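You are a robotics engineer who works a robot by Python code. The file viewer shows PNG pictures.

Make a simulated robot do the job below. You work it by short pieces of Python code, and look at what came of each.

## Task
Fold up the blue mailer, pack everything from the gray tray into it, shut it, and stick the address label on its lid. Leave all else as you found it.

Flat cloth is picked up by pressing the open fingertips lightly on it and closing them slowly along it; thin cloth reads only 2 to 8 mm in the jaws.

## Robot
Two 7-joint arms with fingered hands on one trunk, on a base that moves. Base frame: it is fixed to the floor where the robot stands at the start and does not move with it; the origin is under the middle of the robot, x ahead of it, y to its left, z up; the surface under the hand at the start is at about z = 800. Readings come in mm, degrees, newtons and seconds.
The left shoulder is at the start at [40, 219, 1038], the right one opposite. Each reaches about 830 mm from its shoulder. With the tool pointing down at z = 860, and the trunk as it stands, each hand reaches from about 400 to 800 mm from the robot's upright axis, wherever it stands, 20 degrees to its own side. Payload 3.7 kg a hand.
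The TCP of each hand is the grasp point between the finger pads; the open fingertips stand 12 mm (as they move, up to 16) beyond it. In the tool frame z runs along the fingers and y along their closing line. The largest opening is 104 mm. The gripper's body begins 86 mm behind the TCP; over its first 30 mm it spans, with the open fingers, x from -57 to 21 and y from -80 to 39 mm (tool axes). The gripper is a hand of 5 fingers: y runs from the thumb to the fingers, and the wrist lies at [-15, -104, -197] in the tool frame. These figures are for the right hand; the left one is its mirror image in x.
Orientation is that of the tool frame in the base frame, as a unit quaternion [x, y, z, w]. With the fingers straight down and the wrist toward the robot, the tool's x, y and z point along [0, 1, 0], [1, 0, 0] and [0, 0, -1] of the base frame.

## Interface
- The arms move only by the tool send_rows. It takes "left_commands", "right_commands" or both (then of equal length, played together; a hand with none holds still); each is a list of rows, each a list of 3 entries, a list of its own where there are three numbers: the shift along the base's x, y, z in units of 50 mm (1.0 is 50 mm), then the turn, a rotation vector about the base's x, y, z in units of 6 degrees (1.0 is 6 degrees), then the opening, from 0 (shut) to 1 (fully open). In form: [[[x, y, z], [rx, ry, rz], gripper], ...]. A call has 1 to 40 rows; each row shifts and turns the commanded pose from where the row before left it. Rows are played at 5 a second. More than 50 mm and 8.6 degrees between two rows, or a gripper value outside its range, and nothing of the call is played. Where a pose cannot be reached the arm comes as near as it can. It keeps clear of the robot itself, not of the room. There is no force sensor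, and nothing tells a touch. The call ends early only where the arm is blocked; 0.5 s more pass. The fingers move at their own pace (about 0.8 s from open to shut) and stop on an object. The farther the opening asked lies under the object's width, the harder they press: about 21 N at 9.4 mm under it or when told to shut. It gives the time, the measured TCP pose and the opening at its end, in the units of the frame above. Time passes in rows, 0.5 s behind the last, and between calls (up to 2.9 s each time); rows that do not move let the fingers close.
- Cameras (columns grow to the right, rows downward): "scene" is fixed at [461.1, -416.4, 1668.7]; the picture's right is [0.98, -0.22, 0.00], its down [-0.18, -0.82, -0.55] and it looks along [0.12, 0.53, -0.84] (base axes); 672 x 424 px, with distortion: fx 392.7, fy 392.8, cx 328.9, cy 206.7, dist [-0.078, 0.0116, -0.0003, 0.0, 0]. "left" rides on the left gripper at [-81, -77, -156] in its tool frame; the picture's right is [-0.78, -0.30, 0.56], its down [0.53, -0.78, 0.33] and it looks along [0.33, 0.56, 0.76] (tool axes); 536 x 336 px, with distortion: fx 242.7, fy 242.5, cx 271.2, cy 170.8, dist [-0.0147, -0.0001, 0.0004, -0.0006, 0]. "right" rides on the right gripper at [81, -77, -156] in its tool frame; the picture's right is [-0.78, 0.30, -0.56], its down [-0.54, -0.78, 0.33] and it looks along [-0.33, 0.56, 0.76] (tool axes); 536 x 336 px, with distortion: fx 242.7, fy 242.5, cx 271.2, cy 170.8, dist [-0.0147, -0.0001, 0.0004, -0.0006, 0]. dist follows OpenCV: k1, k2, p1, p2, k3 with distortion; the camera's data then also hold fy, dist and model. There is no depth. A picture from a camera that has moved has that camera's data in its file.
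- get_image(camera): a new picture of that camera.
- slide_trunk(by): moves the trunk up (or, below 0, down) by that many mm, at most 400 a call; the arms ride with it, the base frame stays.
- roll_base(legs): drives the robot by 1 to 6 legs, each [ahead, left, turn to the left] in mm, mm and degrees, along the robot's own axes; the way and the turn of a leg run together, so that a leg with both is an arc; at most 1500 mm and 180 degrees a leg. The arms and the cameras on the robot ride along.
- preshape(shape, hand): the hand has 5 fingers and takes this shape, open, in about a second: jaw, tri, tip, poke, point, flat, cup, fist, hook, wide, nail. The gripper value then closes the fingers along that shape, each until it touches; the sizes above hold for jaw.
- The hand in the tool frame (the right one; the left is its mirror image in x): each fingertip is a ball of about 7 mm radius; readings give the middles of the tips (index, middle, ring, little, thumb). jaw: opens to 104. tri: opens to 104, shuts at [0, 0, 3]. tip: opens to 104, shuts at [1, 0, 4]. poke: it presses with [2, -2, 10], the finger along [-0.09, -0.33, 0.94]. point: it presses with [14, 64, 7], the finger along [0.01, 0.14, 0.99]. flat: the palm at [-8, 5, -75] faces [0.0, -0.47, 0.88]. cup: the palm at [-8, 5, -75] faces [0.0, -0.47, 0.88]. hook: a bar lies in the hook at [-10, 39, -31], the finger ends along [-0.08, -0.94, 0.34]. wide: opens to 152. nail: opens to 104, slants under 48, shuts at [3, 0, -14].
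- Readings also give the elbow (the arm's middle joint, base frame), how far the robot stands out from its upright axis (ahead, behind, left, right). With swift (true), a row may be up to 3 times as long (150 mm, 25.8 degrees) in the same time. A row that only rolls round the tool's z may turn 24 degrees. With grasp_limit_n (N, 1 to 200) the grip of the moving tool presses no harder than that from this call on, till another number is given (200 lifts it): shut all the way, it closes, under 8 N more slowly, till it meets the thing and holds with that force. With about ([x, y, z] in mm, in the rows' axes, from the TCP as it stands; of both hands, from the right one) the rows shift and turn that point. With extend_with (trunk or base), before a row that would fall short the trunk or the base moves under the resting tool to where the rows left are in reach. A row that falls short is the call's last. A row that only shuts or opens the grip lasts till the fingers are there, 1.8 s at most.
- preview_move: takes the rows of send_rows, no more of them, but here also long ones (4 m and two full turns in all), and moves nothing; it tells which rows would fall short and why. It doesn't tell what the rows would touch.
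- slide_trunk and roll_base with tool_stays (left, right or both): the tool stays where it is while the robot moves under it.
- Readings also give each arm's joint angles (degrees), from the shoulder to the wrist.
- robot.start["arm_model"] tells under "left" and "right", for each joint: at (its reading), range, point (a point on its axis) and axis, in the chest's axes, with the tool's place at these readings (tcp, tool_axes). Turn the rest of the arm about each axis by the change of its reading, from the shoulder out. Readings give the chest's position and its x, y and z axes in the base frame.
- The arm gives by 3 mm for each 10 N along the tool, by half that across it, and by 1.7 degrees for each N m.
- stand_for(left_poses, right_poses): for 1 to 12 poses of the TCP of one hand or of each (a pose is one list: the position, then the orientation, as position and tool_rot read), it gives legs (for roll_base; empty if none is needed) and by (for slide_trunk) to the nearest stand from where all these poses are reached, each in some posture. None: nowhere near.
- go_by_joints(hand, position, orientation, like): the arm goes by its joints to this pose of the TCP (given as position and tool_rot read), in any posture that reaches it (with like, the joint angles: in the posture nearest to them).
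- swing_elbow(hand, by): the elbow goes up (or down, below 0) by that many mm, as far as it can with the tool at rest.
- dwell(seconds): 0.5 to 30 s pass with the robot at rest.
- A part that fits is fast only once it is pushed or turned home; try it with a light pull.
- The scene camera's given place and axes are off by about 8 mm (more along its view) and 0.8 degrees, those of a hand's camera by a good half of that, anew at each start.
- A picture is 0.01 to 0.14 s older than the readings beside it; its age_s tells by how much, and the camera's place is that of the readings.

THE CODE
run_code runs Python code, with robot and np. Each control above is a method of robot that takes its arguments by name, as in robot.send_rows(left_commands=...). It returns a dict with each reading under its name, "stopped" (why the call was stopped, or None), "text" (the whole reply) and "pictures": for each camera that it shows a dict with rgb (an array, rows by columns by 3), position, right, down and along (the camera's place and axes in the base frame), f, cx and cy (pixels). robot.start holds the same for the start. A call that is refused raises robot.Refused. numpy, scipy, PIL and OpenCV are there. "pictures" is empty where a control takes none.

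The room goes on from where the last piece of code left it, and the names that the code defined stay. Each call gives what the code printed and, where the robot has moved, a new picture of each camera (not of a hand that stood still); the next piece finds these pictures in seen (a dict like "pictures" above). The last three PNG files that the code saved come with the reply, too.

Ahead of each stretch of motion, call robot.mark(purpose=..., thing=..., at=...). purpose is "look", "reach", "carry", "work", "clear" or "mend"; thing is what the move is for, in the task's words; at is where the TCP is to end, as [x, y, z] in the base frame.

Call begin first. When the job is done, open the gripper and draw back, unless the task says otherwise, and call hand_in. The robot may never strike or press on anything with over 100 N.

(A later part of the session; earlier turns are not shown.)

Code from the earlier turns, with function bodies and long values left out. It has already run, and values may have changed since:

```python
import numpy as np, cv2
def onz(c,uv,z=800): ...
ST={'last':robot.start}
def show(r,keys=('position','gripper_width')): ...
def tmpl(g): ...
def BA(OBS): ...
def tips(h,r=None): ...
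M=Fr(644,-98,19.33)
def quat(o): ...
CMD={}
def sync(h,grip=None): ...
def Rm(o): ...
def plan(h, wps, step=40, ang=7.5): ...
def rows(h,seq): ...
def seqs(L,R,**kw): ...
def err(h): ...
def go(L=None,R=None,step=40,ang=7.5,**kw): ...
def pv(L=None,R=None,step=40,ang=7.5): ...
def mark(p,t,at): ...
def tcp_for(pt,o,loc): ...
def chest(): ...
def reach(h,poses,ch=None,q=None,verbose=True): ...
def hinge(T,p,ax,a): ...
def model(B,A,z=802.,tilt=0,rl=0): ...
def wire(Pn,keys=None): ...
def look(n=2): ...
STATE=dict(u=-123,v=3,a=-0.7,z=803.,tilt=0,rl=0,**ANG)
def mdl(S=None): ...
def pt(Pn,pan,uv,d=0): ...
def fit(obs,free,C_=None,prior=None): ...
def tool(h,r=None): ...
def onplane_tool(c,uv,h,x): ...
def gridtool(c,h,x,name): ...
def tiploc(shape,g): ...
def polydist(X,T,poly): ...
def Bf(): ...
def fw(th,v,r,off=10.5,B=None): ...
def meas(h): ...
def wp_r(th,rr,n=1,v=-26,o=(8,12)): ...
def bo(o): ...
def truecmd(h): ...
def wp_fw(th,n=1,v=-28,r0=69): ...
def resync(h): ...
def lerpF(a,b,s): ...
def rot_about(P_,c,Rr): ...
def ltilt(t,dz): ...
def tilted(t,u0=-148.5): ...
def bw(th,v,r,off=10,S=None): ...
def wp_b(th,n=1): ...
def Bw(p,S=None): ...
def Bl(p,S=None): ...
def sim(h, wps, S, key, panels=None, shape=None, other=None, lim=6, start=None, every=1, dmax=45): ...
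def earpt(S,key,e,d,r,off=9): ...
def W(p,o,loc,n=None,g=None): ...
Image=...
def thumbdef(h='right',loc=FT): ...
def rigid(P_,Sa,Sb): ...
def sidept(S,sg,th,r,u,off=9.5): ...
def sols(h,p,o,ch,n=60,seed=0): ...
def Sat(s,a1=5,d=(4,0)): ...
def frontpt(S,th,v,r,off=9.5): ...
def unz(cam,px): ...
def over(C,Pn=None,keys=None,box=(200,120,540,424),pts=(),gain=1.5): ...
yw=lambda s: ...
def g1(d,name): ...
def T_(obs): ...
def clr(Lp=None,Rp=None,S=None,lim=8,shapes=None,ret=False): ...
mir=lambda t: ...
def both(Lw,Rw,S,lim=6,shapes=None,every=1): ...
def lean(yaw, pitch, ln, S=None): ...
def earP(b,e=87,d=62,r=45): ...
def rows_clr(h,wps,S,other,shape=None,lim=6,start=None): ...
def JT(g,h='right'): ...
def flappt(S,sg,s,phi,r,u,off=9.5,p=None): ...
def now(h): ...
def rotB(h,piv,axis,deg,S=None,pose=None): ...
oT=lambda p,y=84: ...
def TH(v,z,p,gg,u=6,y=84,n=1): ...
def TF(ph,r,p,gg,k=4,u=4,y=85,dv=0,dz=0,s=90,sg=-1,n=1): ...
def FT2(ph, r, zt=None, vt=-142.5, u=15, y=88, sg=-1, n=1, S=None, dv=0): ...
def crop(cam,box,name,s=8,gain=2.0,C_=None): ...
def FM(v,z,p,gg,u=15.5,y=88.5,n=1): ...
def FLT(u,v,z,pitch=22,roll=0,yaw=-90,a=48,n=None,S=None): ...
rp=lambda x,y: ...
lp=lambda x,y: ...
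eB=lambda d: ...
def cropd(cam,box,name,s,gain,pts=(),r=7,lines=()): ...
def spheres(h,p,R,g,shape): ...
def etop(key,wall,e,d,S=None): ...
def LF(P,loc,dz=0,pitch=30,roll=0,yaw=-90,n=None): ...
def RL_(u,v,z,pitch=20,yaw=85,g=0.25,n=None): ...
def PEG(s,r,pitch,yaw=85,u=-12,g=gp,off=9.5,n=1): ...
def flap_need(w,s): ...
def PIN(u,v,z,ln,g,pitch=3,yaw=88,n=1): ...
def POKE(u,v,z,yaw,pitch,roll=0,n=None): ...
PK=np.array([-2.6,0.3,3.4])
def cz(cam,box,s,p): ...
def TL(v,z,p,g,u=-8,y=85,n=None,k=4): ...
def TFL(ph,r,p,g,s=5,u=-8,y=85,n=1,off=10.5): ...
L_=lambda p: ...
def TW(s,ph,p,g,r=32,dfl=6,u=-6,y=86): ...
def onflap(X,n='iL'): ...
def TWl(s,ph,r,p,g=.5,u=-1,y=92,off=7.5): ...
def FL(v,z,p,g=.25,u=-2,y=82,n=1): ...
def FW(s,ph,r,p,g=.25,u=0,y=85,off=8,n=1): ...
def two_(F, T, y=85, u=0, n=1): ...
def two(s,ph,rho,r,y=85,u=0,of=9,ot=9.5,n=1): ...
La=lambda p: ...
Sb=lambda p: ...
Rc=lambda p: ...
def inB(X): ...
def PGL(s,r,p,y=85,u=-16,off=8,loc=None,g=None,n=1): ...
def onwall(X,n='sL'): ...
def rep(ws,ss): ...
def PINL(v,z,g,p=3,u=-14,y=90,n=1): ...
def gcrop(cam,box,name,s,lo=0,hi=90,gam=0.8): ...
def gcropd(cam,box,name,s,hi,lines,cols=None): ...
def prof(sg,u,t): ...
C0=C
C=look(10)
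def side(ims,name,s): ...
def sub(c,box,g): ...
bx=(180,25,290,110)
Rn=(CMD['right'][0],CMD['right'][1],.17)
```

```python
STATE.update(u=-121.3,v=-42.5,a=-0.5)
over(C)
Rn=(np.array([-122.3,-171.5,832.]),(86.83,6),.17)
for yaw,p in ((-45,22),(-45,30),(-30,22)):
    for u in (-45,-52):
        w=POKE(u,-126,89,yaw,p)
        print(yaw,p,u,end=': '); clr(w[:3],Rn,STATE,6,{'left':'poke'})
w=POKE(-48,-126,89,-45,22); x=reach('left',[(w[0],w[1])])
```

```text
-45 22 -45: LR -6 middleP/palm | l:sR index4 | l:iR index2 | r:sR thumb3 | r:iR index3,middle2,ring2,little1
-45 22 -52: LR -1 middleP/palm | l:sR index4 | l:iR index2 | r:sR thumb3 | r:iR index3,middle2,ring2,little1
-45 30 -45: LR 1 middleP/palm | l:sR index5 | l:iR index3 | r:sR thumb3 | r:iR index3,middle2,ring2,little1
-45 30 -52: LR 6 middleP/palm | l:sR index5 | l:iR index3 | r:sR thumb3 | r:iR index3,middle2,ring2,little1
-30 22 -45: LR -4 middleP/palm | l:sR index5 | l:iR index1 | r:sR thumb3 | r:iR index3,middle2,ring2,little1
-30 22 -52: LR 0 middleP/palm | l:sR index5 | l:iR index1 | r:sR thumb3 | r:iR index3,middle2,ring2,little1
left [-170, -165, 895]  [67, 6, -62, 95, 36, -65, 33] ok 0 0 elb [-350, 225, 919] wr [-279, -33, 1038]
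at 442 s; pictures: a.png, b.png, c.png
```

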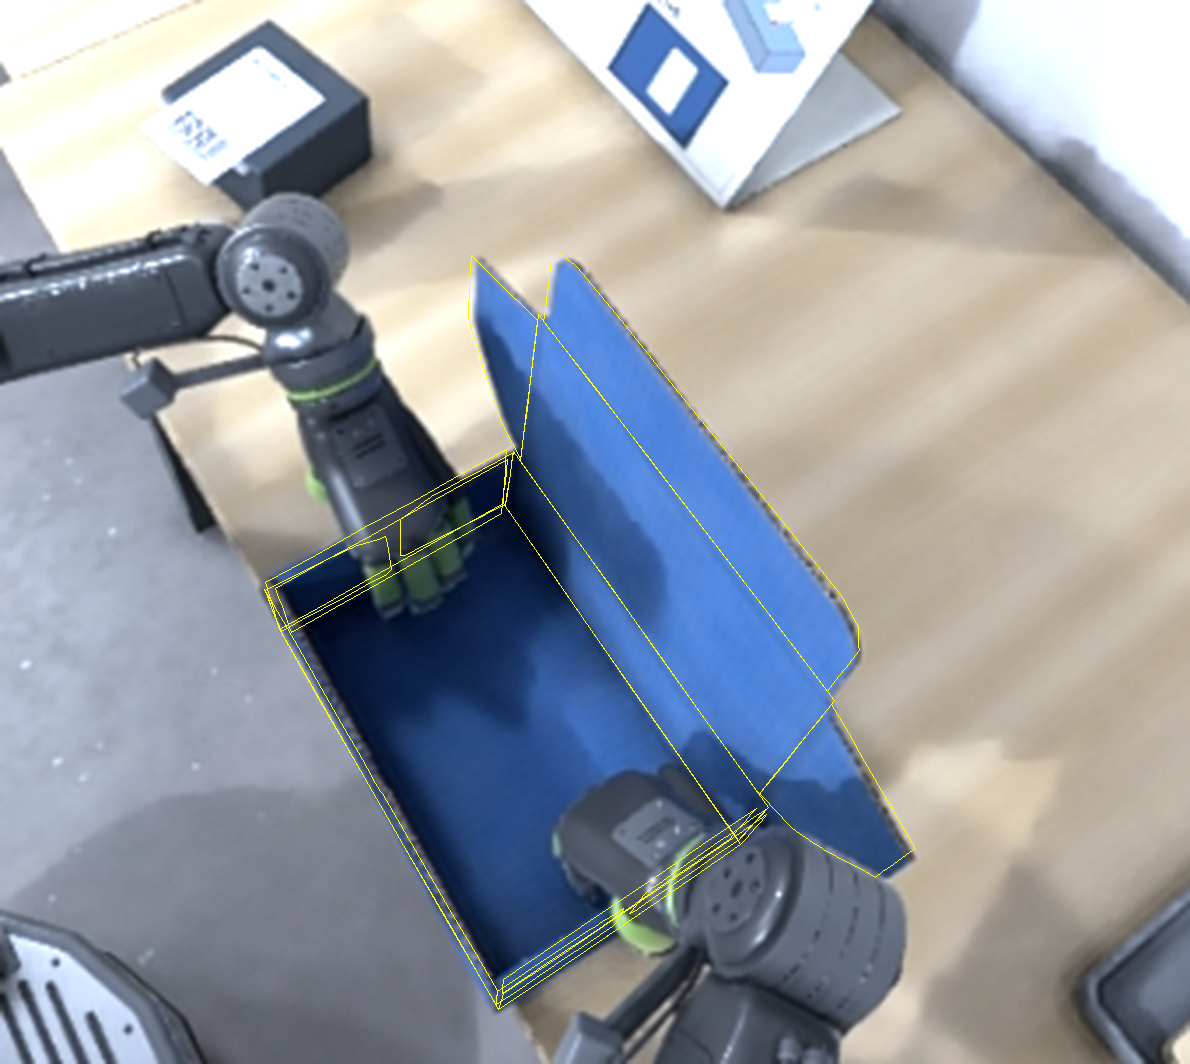

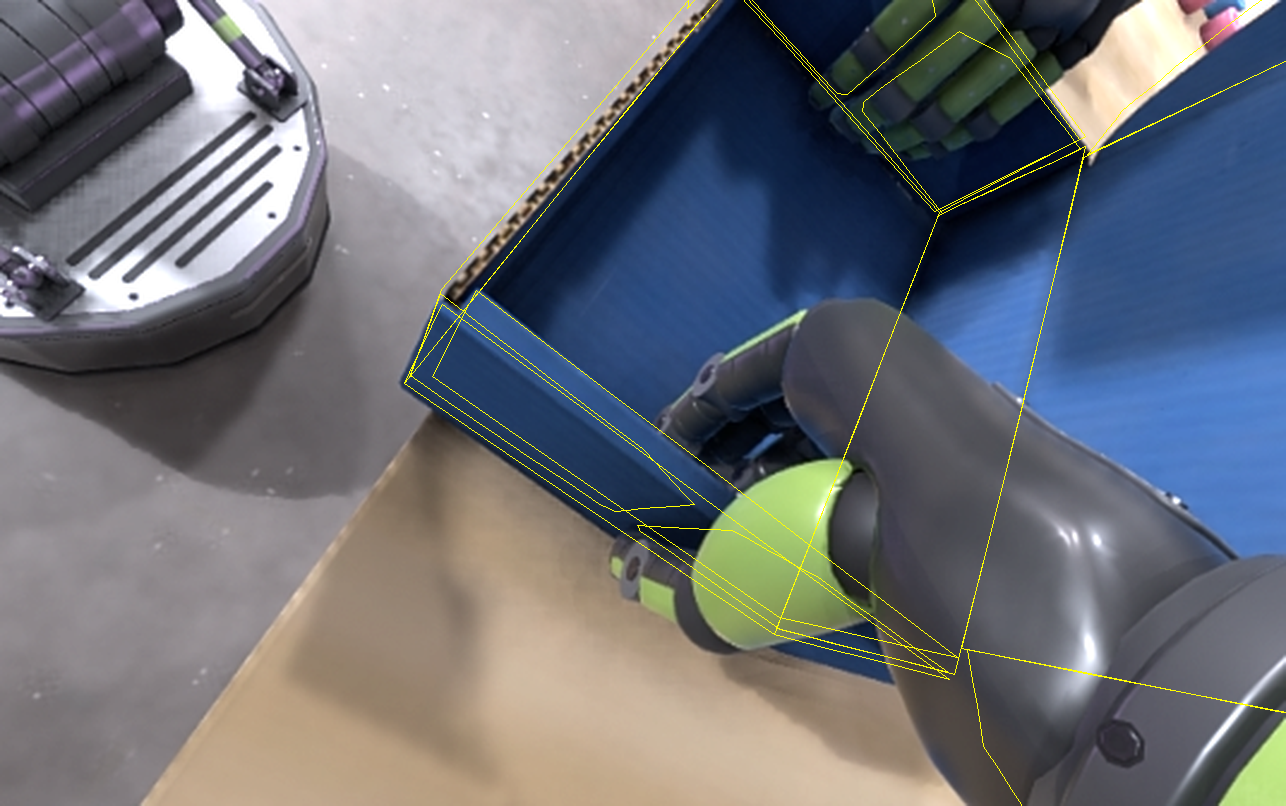

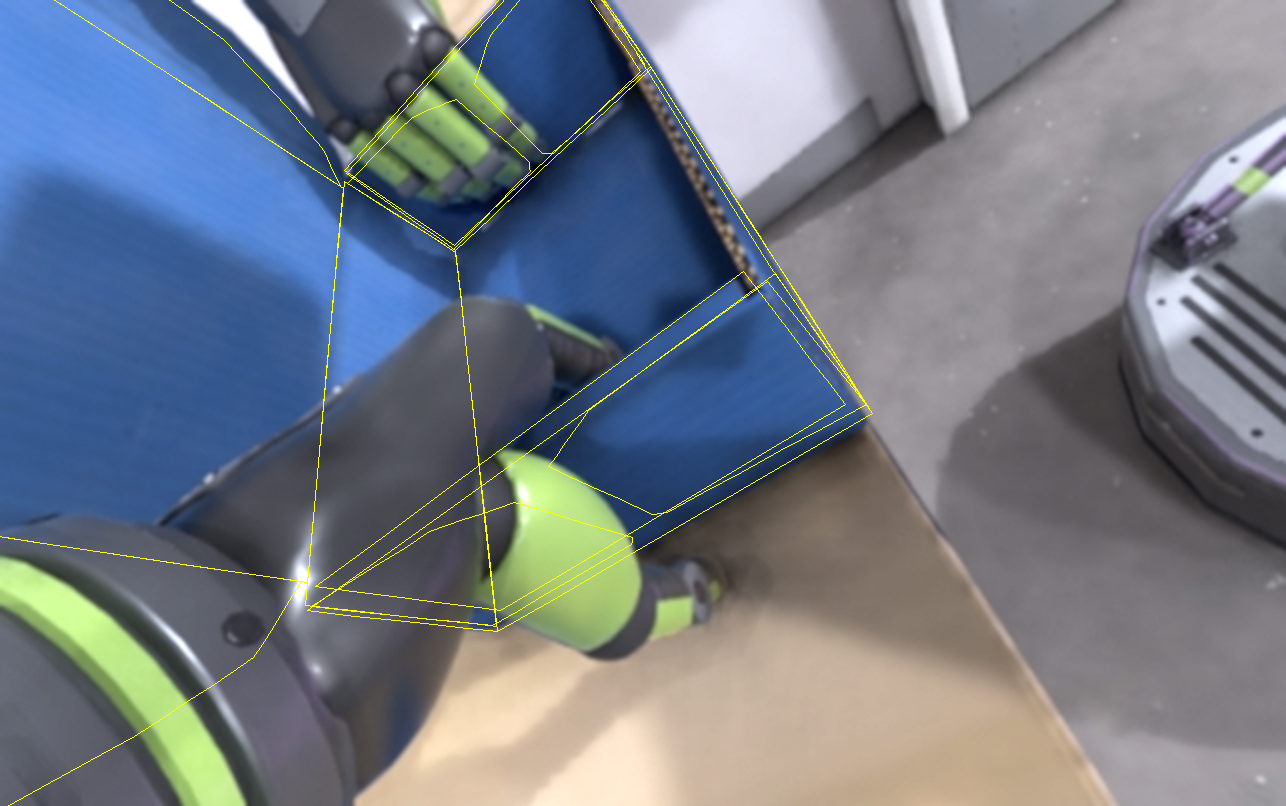

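```python
Lw=[PINL(130,60,.32,3,n=1),PINL(128,105,.32,6,u=-20,y=84,n=1),PINL(125,118,.32,10,u=-25,y=78,n=1)]
Rw=[(np.array([-122.0,-172.0,832.]),(86.83,5),.17,3)]
rows_clr('left',Lw,STATE,None)
w=POKE(-20,126,100,-75,12); clr(w[:3],None,STATE,6,{'left':'poke'})
w=POKE(-20,126,84,-75,12); clr(w[:3],None,STATE,6,{'left':'poke'})
mark('reach','blue mailer: left spine',Lw[-1][0])
r=go(L=Lw,R=Rw,step=48)
r=robot.preshape(shape='poke',hand='left'); show(r); CMD['left'][2]=1.0
C=look(4); over(C)
```

```text
0 
1 
2 
LR 158 middleP/middleP
LR 154 middleP/middleP | l:sL index6 | l:iL index-1
t 442.7 stopped None base [-3.9, -332.2, 18.8] chest [-0.9, -332.1, 1034.4]
  left M [-141.9   81.3  918.9] w 33.1 jaw q [71, 30, -44, 80, 93, -83, -36]
  right M [-122.4 -172.7  830.2] w 12.8 jaw q [72, 33, -56, 64, 102, -84, -62]
  err left [ 3.3 -1.5 -1.6] [-0.1 -0.1 -0.1] tips [[-142.4, 56.1, 920.0], [-126.4, 59.2, 918.5], [-147.1, 103.4, 911.7]]
  err right [-0.4 -0.7 -1.8] [ 0.   0.2 -0.1] tips [[-127.2, -158.6, 827.6], [-112.5, -161.8, 829.4], [-122.3, -185.0, 826.1]]
t 444.3 stopped None base [-3.9, -332.2, 18.8] chest [-0.9, -332.1, 1034.4]
  left M [-142.1   81.2  918.6] w 0.0 poke q [71, 30, -44, 80, 93, -83, -36]
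  right M [-122.6 -172.7  830.1] w 13.4 jaw q [72, 33, -56, 64, 102, -84, -62]
at 444 s; pictures: scene, right, left, a.png, b.png, c.png
```

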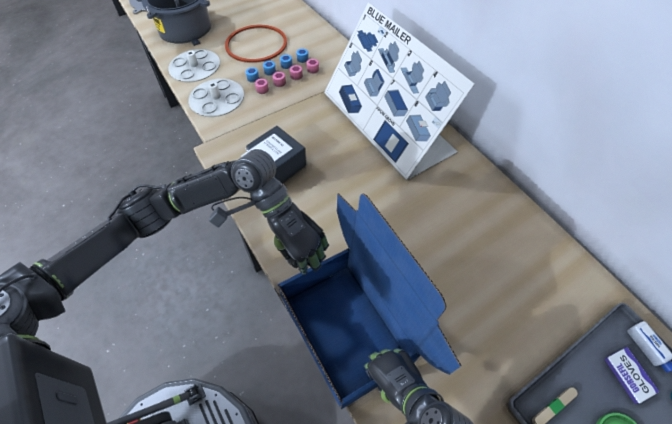

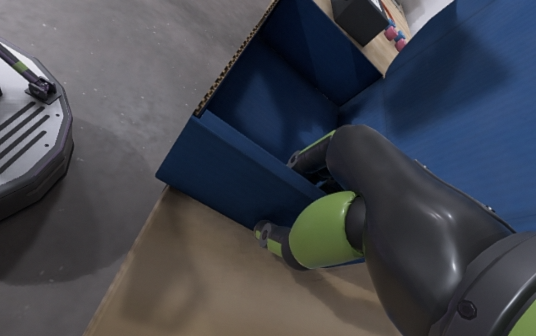

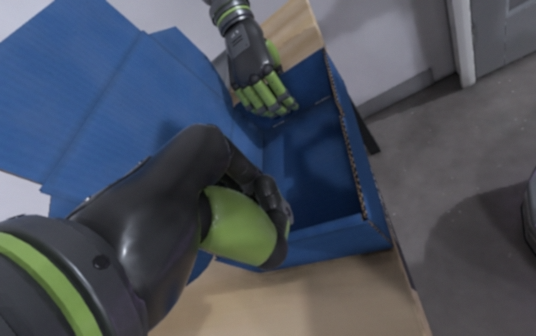

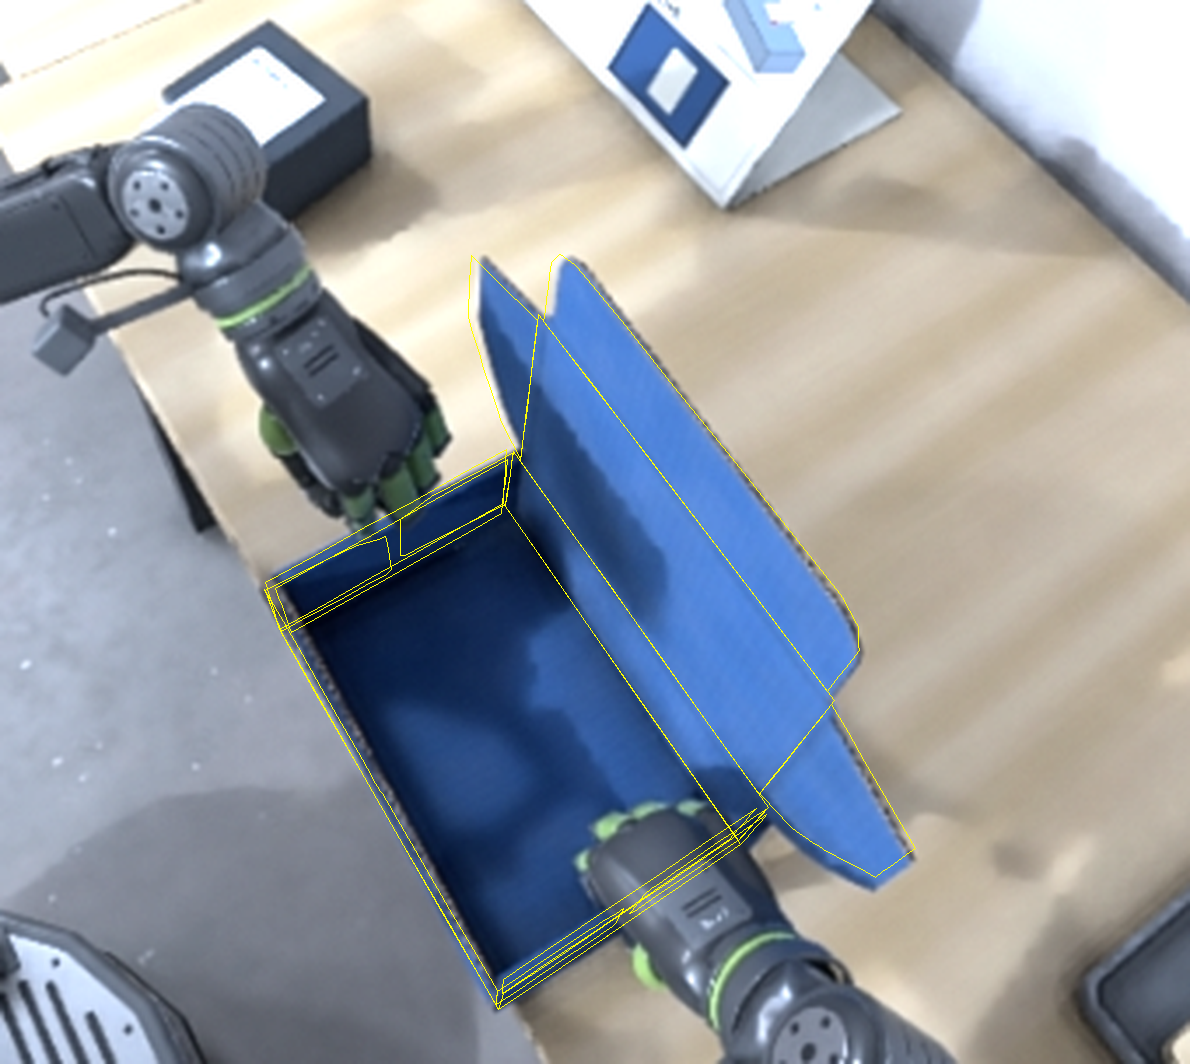

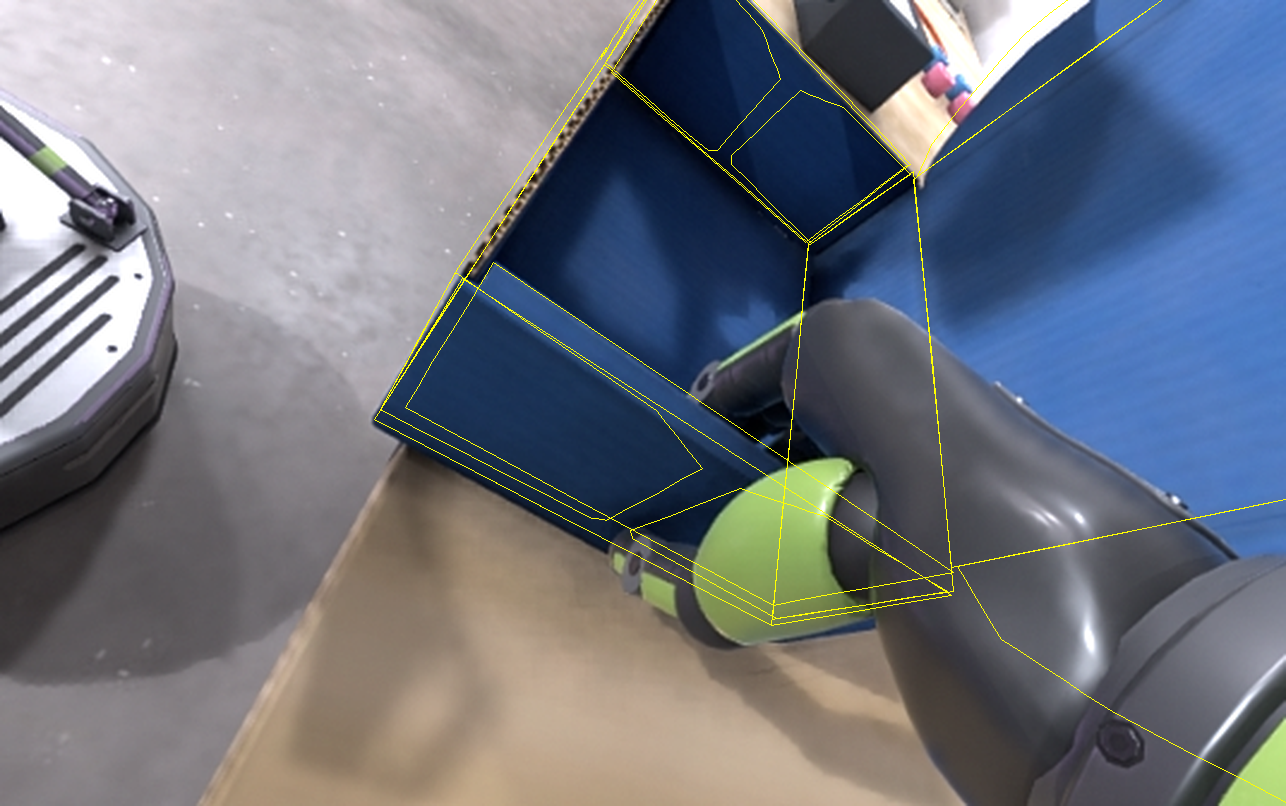

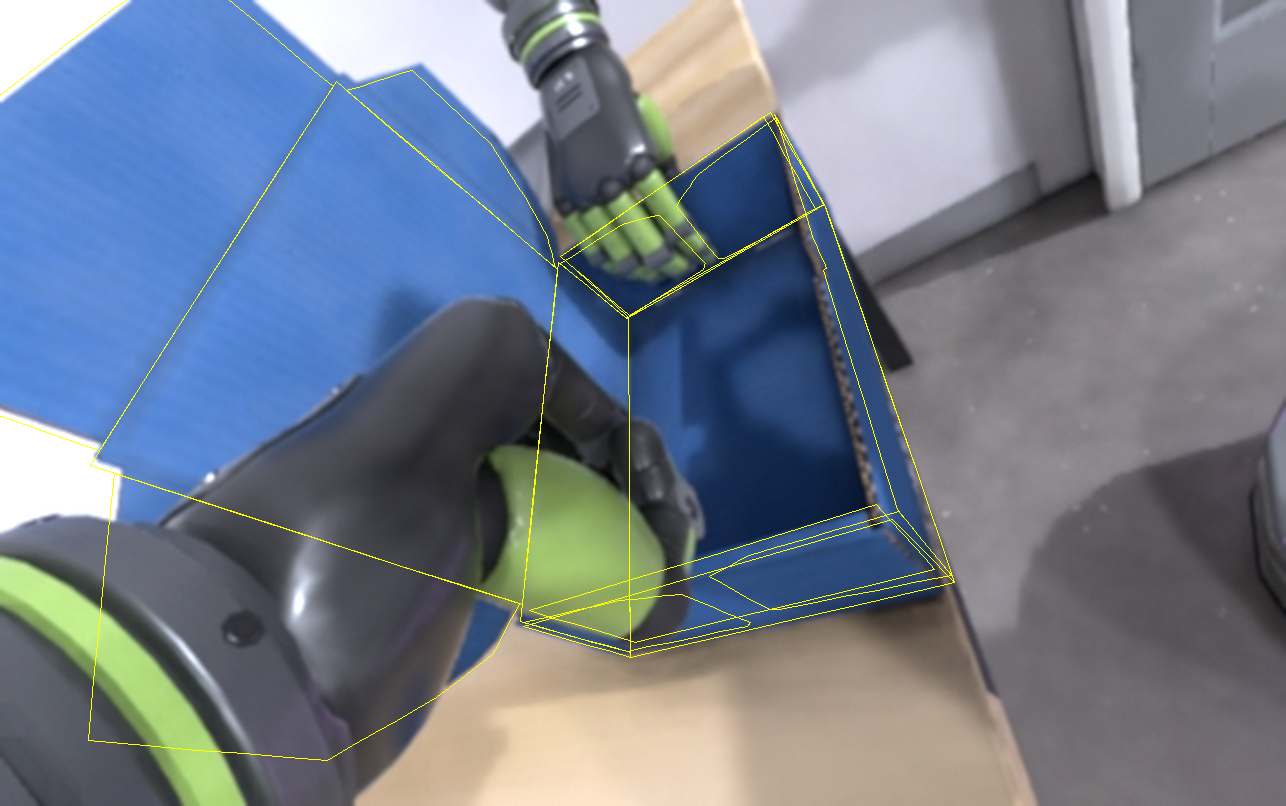

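```python
STATE.update(u=-120,v=-42.8,a=-0.6)
Cb=look(6)
def ptip(): return Bl(M.l(tips('left'))[0])
w=POKE(-15,127,94,-78,10,n=2)
mark('work','blue mailer: left spine',w[0])
r=go(L=[w]); e=err('left')[0]; print(ptip().round(1),e,PK)
d=np.array([-e[0],-e[1],0])
def PKd(u,v,z,yaw,p,n=1,d=np.zeros(3)):
    w=POKE(u,v,z,yaw,p,n=n); return (w[0]+d,)+w[1:]
r=go(L=[PKd(-15,127,86,-78,10,1,d),PKd(-15,127,80,-78,10,2,d)]); print(ptip().round(1))
C=look(6)
bx=(230,0,400,120)
side([sub(Cb['right'],bx,4),sub(C['right'],bx,4)],'a.png',5)
bx=(260,170,420,280)
side([sub(Cb['left'],bx,2),sub(C['left'],bx,2)],'b.png',5)
```

```text
t 445.2 stopped None base [-3.9, -332.2, 18.8] chest [-0.9, -332.1, 1034.4]
  left M [-128.8   84.2  899.2] w 0.0 poke q [69, 29, -44, 76, 93, -82, -40]
  right M [-122.6 -172.5  830.5] w 13.4 jaw q [72, 33, -56, 64, 102, -84, -62]
  err left [ 2.5 -1.6 -0.6] [-0.1  0.1 -0.2] tips [[-131.2, 83.2, 896.6], [-122.2, 97.9, 945.6], [-136.6, 92.9, 939.1]]
[-12.5 125.9  94.1] [ 2.5 -1.6 -0.6] [-2.6  0.3  3.4]
t 446.3 stopped None base [-3.9, -332.2, 18.8] chest [-3.0, -331.1, 1034.2]
  left M [-132.6   87.2  890.3] w 0.0 poke q [68, 29, -44, 77, 93, -81, -41]
  right M [-122.8 -172.9  830.4] w 12.7 jaw q [72, 33, -56, 64, 102, -84, -62]
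  err left [ 1.2 -0.1  4.5] [-0.5 -0.3 -0.2] tips [[-135.0, 86.3, 887.7], [-126.4, 101.2, 936.6], [-140.7, 96.1, 930.1]]
[-16.3 128.9  85.2]
at 446 s; pictures: scene, left, a.png, b.png
```

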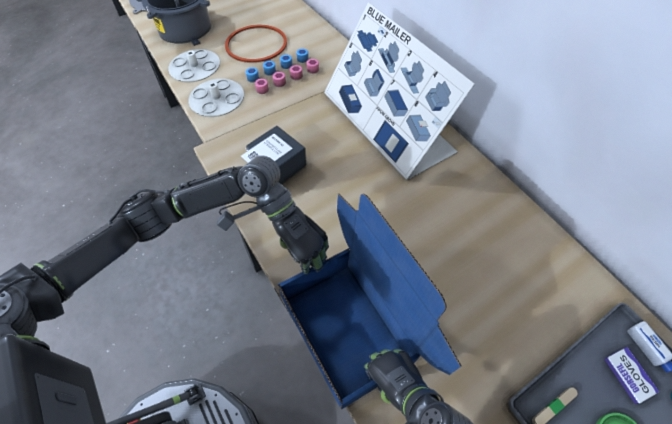

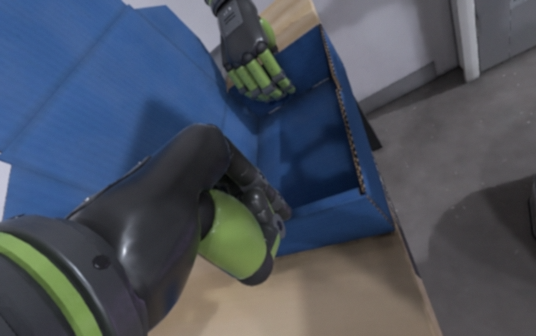

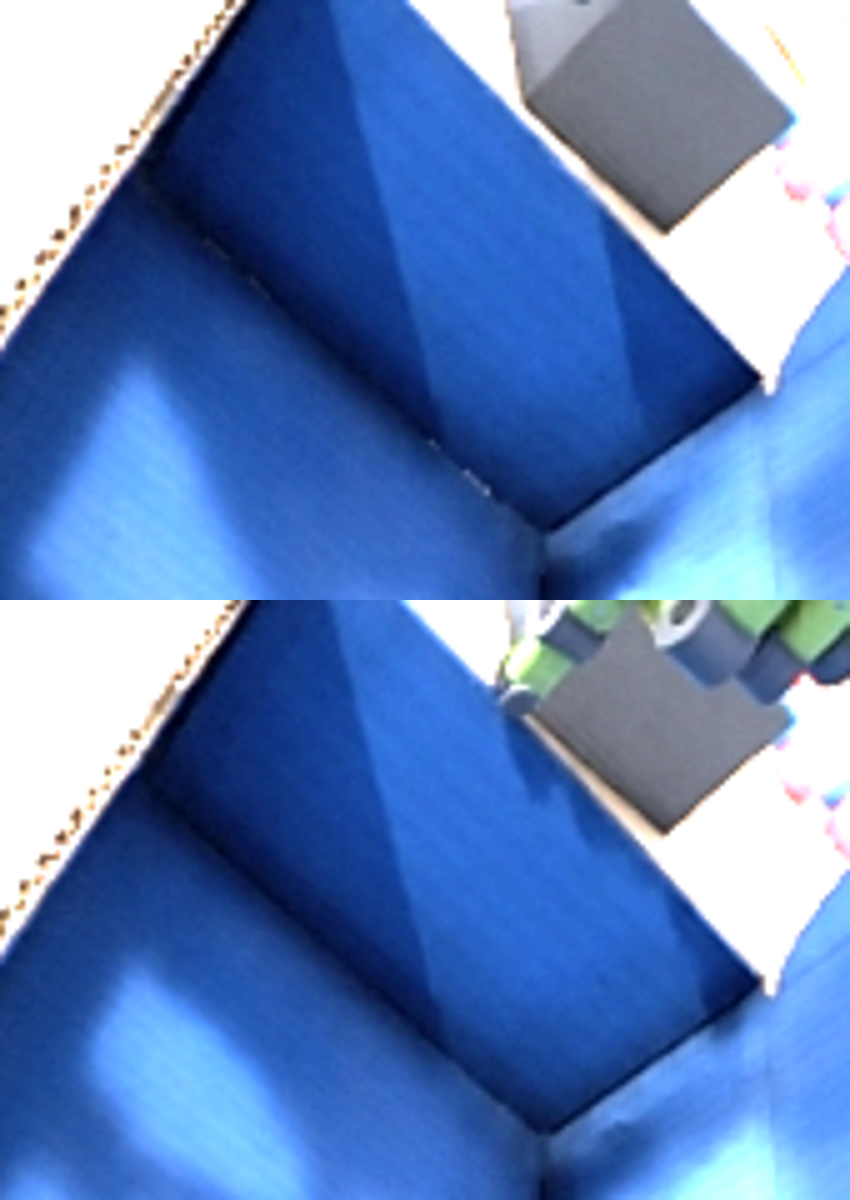

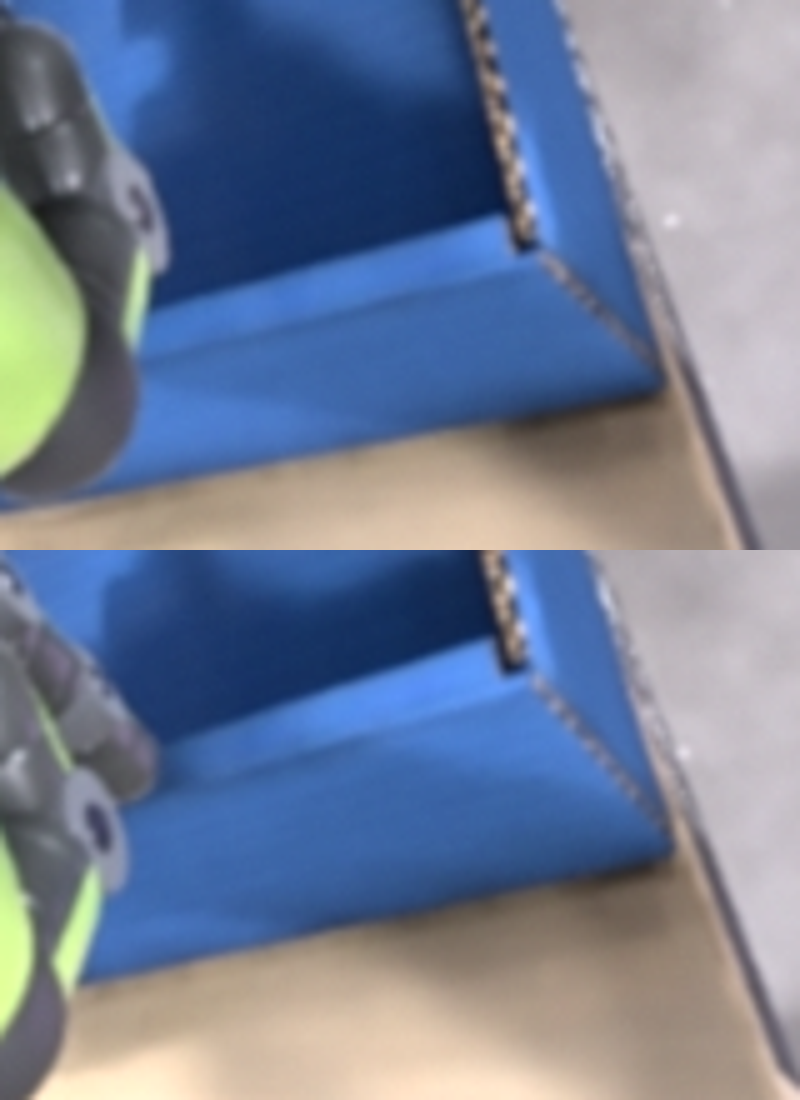

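```python
Lw=[POKE(-18,125,105,-76,12,n=1),POKE(-45,-90,112,-48,30,n=5),POKE(-53,-126,99,-45,31,n=2)]
rows_clr('left',Lw,STATE,None,'poke')
pv(L=Lw,step=48)
mark('reach','blue mailer: right spine',Lw[-1][0])
r=go(L=Lw,step=48); print(ptip().round(1))
C=look(4); over(C)
```

```text
0 
1 
2 
3 
4 
5 LR 16 index/palm
6 LR 17 index/palm
7 LR 13 middleP/palm
8 every row is in reach
left fingertips at the last pose, as now bent (base frame): [[537.0, -314.0, 901.0], [515.0, -291.0, 942.0], [516.0, -274.0, 948.0], [517.0, -261.0, 952.0], [512.0, -306.0, 938.0]]
t 448.4 stopped None base [-3.9, -332.2, 18.8] chest [-1.1, -332.3, 1034.5]
  left M [-172.4 -164.   903.3] w 0.0 poke q [57, 5, -54, 101, 26, -62, 28]
  right M [-122.7 -173.   830. ] w 13.9 jaw q [72, 33, -56, 64, 102, -84, -62]
  err left [ 1.5  1.  -1. ] [ 0.  -0.  -0.1] tips [[-173.3, -166.7, 901.1], [-185.5, -137.7, 942.3], [-193.3, -151.4, 937.0]]
[ -52.  -124.4   98.6]
at 448 s; pictures: scene, left, a.png, b.png, c.png
```

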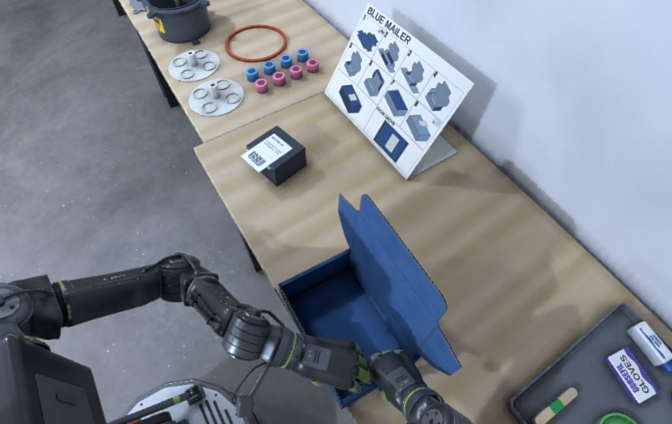

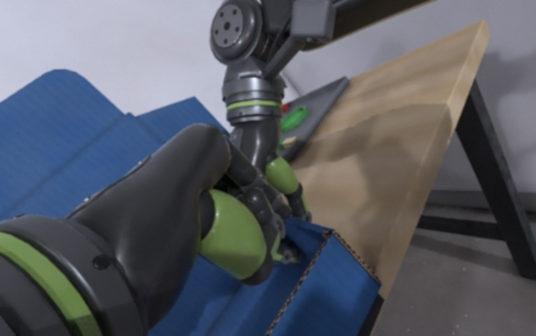

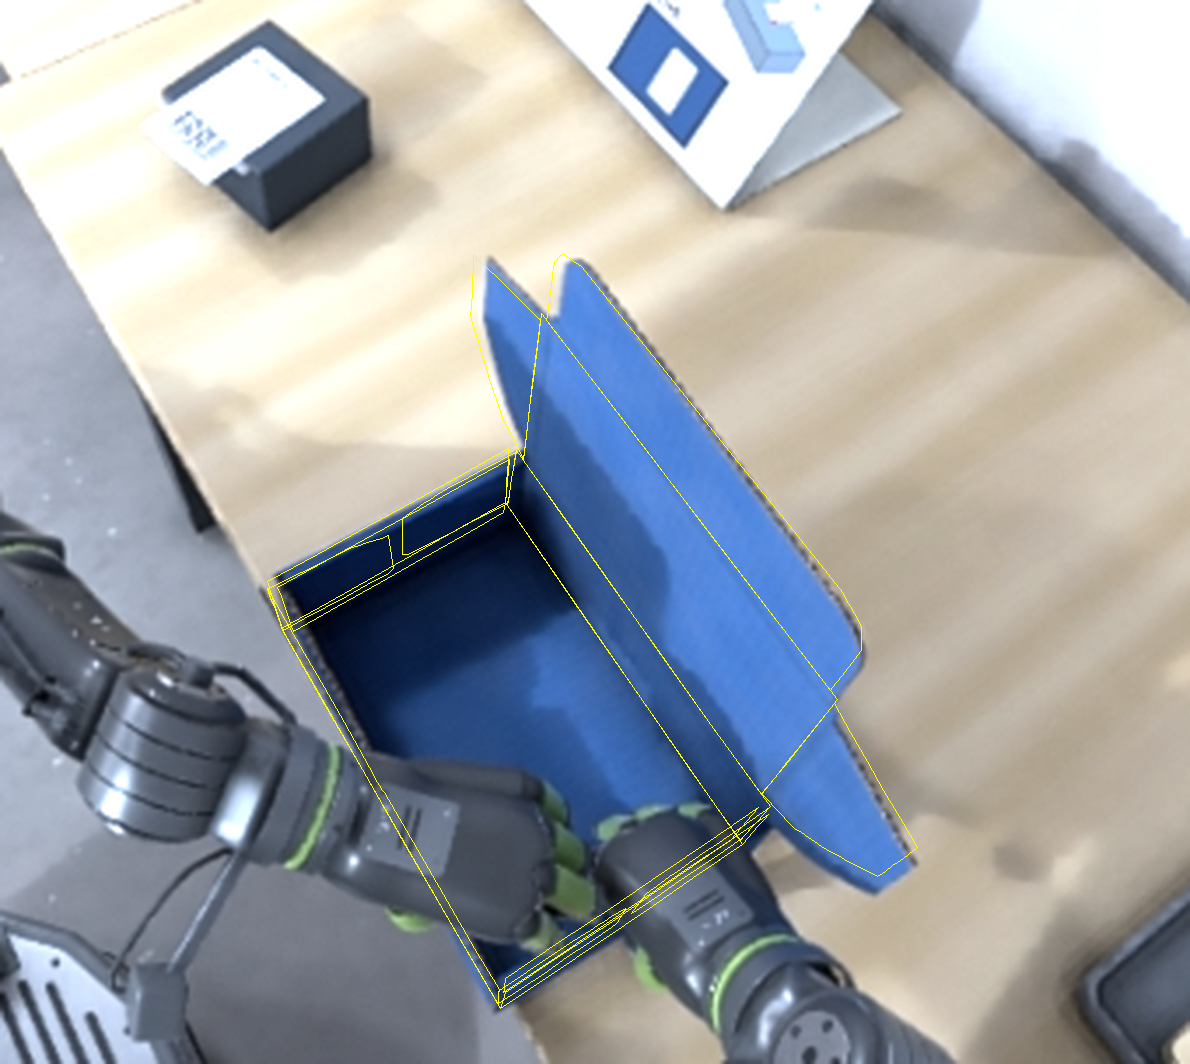

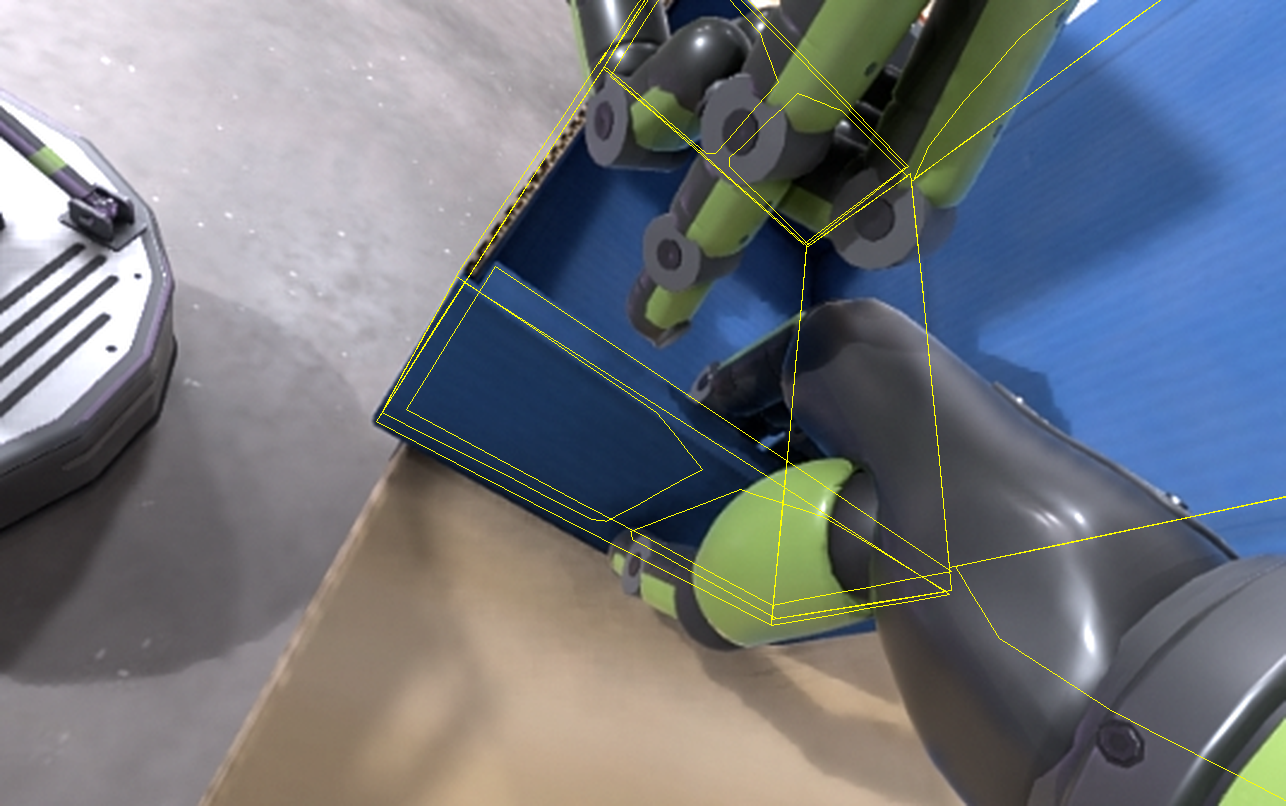

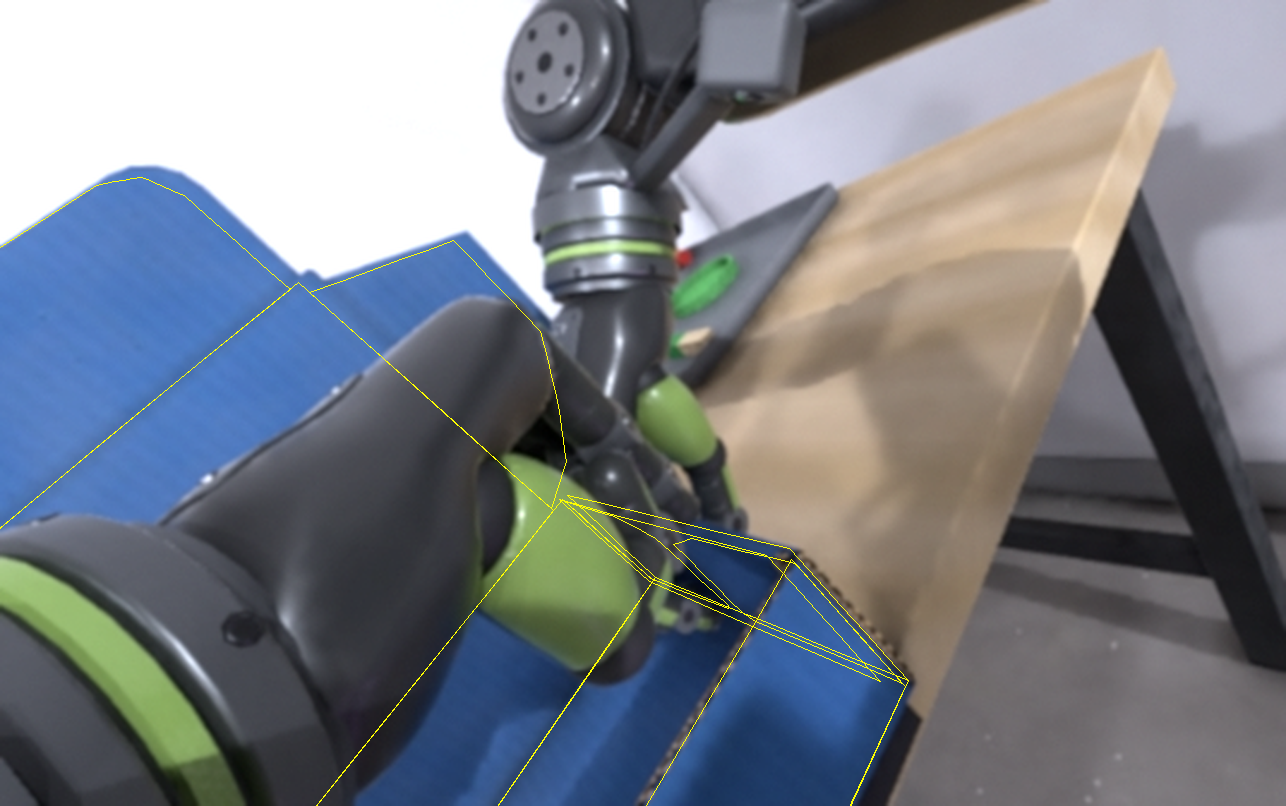

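```python
d=np.array([-1.0,-1.0,0])
mark('work','blue mailer: right spine',POKE(-53,-126.5,86,-45,31)[0])
r=go(L=[PKd(-53,-126.5,90,-45,31,1,d),PKd(-53,-126.5,84,-45,31,1,d),PKd(-53,-126.5,80,-45,31,2,d)]); print(ptip().round(1), ST['last']['right_fingertips'])
C=look(4)
crop('right',(150,60,330,220),'b.png',6,2.5)
crop('left',(250,180,400,320),'c.png',6,2.5)
```

```text
t 449.7 stopped None base [-3.9, -332.1, 18.8] chest [-2.7, -332.3, 1034.8]
  left M [-173.5 -167.3  889.9] w 0.0 poke q [55, 5, -55, 101, 24, -60, 28]
  right M [-123.  -173.1  830. ] w 13.9 jaw q [72, 33, -56, 64, 102, -84, -62]
  err left [ 1.4 -0.8  4.6] [-0.5 -0.4 -0.3] tips [[-173.4, -170.5, 888.2], [-186.7, -140.7, 928.6], [-194.5, -154.3, 923.3]]
[ -52.1 -128.3   85.7] [[5.6, 13.5, 3.8], [-9.7, 11.8, 0.9], [-27.9, 12.1, -2.0], [-42.2, 15.9, -12.6], [-0.7, -11.5, 3.4]]
at 450 s; pictures: scene, left, b.png, c.png
```

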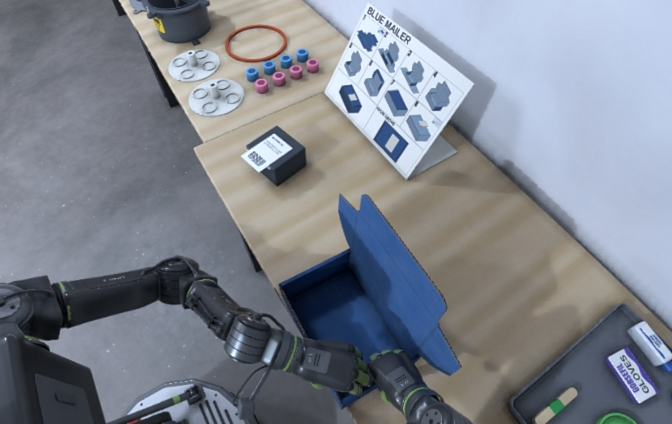

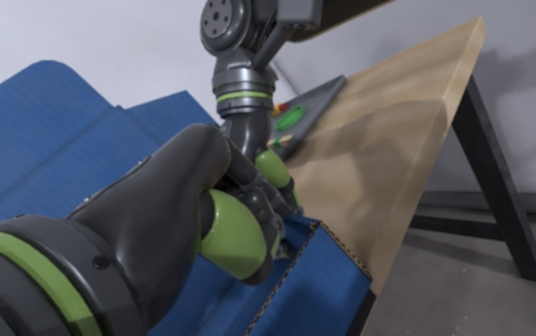

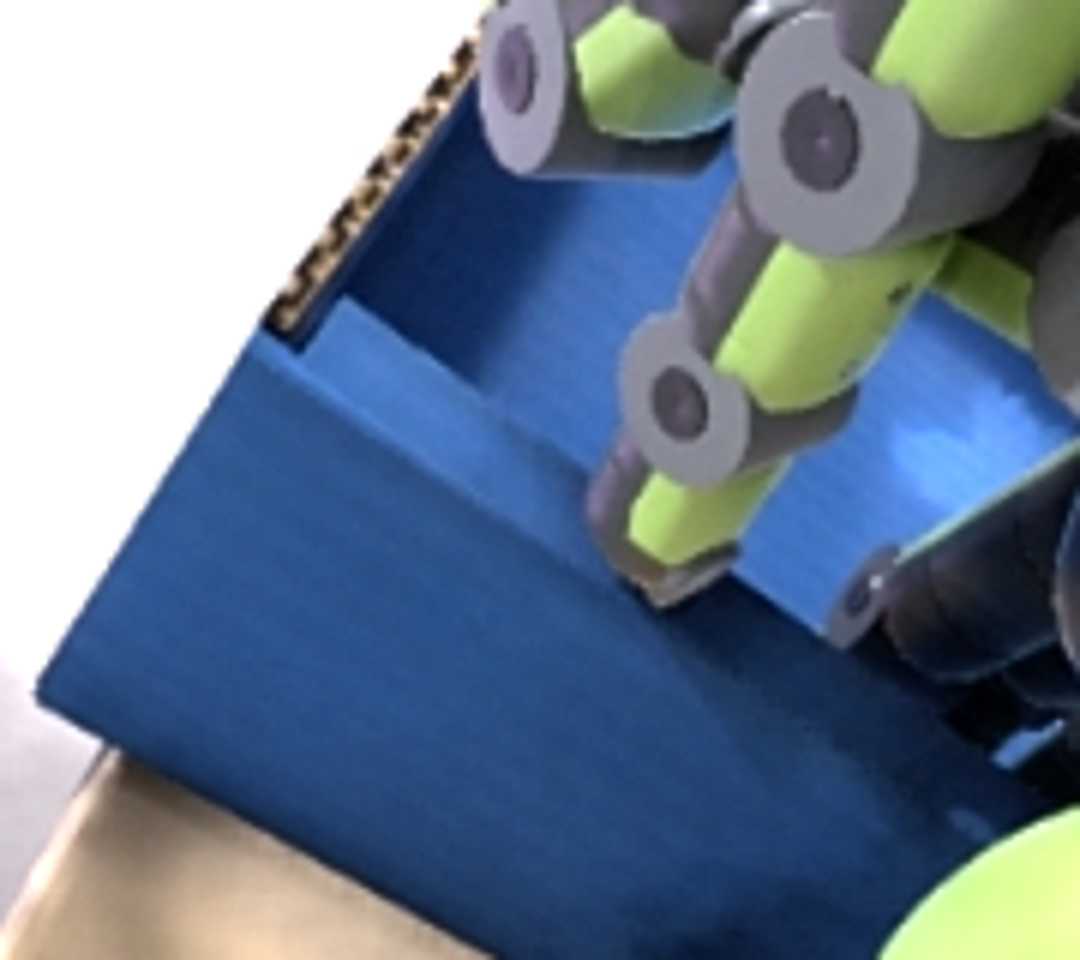

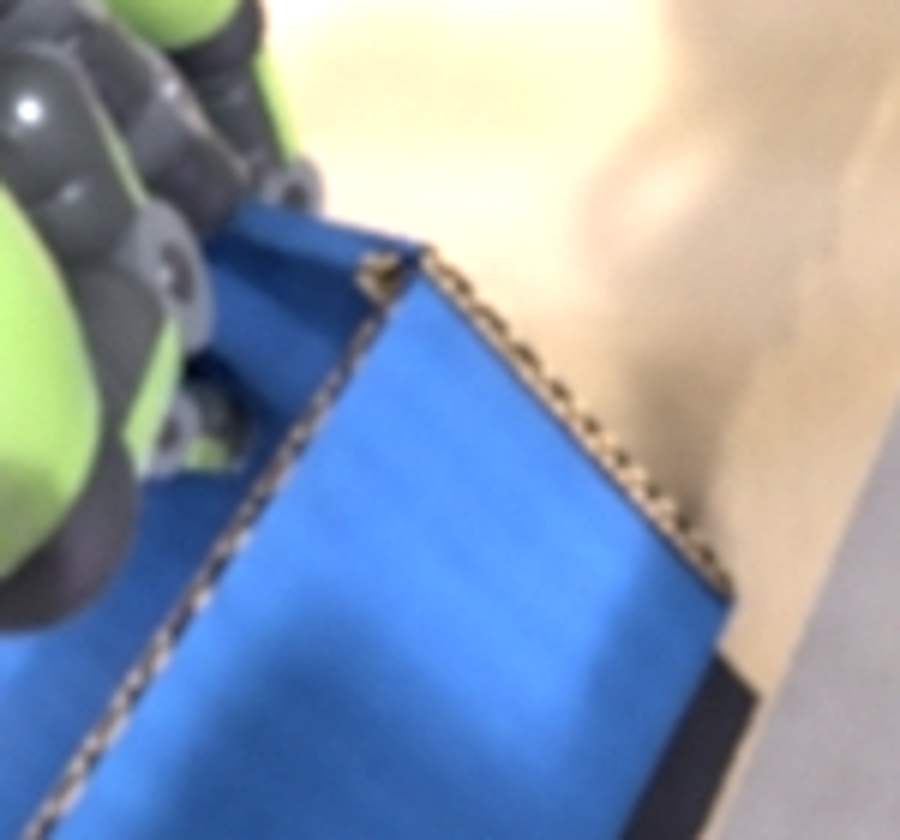

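```python
mark('work','blue mailer: right side flap',CMD['right'][0])
r=go(R=[(None,None,0.0,2)],grasp_limit_n=12); print(ptip().round(1), ST['last']['right_fingertips'])
r=go(L=[PKd(-53,-125,77,-45,31,2,d)],grasp_limit_n=12); print(ptip().round(1), ST['last']['right_fingertips'])
C=look(4)
crop('right',(150,60,330,220),'b.png',6,2.5)
crop('left',(250,180,400,320),'c.png',6,2.5)
```

```text
t 450.8 stopped None base [-3.8, -332.2, 18.8] chest [-2.5, -332.8, 1034.8]
  left M [-172.9 -167.3  889.4] w 0.0 poke q [55, 6, -55, 101, 24, -59, 28]
  right M [-122.9 -175.2  830. ] w 10.5 jaw q [72, 33, -56, 64, 102, -84, -62]
  err right [-0.9 -3.2 -2. ] [-0.1  0.1 -0.2] tips [[-128.5, -164.6, 827.4], [-111.2, -164.7, 828.1], [-124.1, -184.1, 827.7]]
[ -51.5 -128.3   85.2] [[6.2, 10.0, 3.5], [-11.1, 11.0, 2.8], [-27.3, 10.3, -0.2], [-42.5, 11.1, -11.2], [0.7, -9.1, 1.5]]
t 451.5 stopped None base [-3.8, -332.2, 18.8] chest [-2.3, -333.1, 1034.5]
  left M [-174.2 -167.9  890.1] w 0.0 poke q [54, 6, -55, 101, 24, -59, 28]
  right M [-123.  -175.3  830.1] w 9.8 jaw q [72, 33, -56, 64, 102, -84, -62]
  err left [ 0.7 -2.9  7.8] [-0.4 -0.6 -0.2] tips [[-172.6, -171.4, 887.5], [-187.7, -141.3, 928.7], [-195.4, -155.0, 923.4]]
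[ -51.3 -129.1   85. ] [[6.2, 10.0, 3.5], [-11.1, 11.0, 2.8], [-27.3, 10.3, -0.2], [-42.5, 11.1, -11.2], [0.7, -9.1, 1.5]]
at 451 s; pictures: scene, right, b.png, c.png
```

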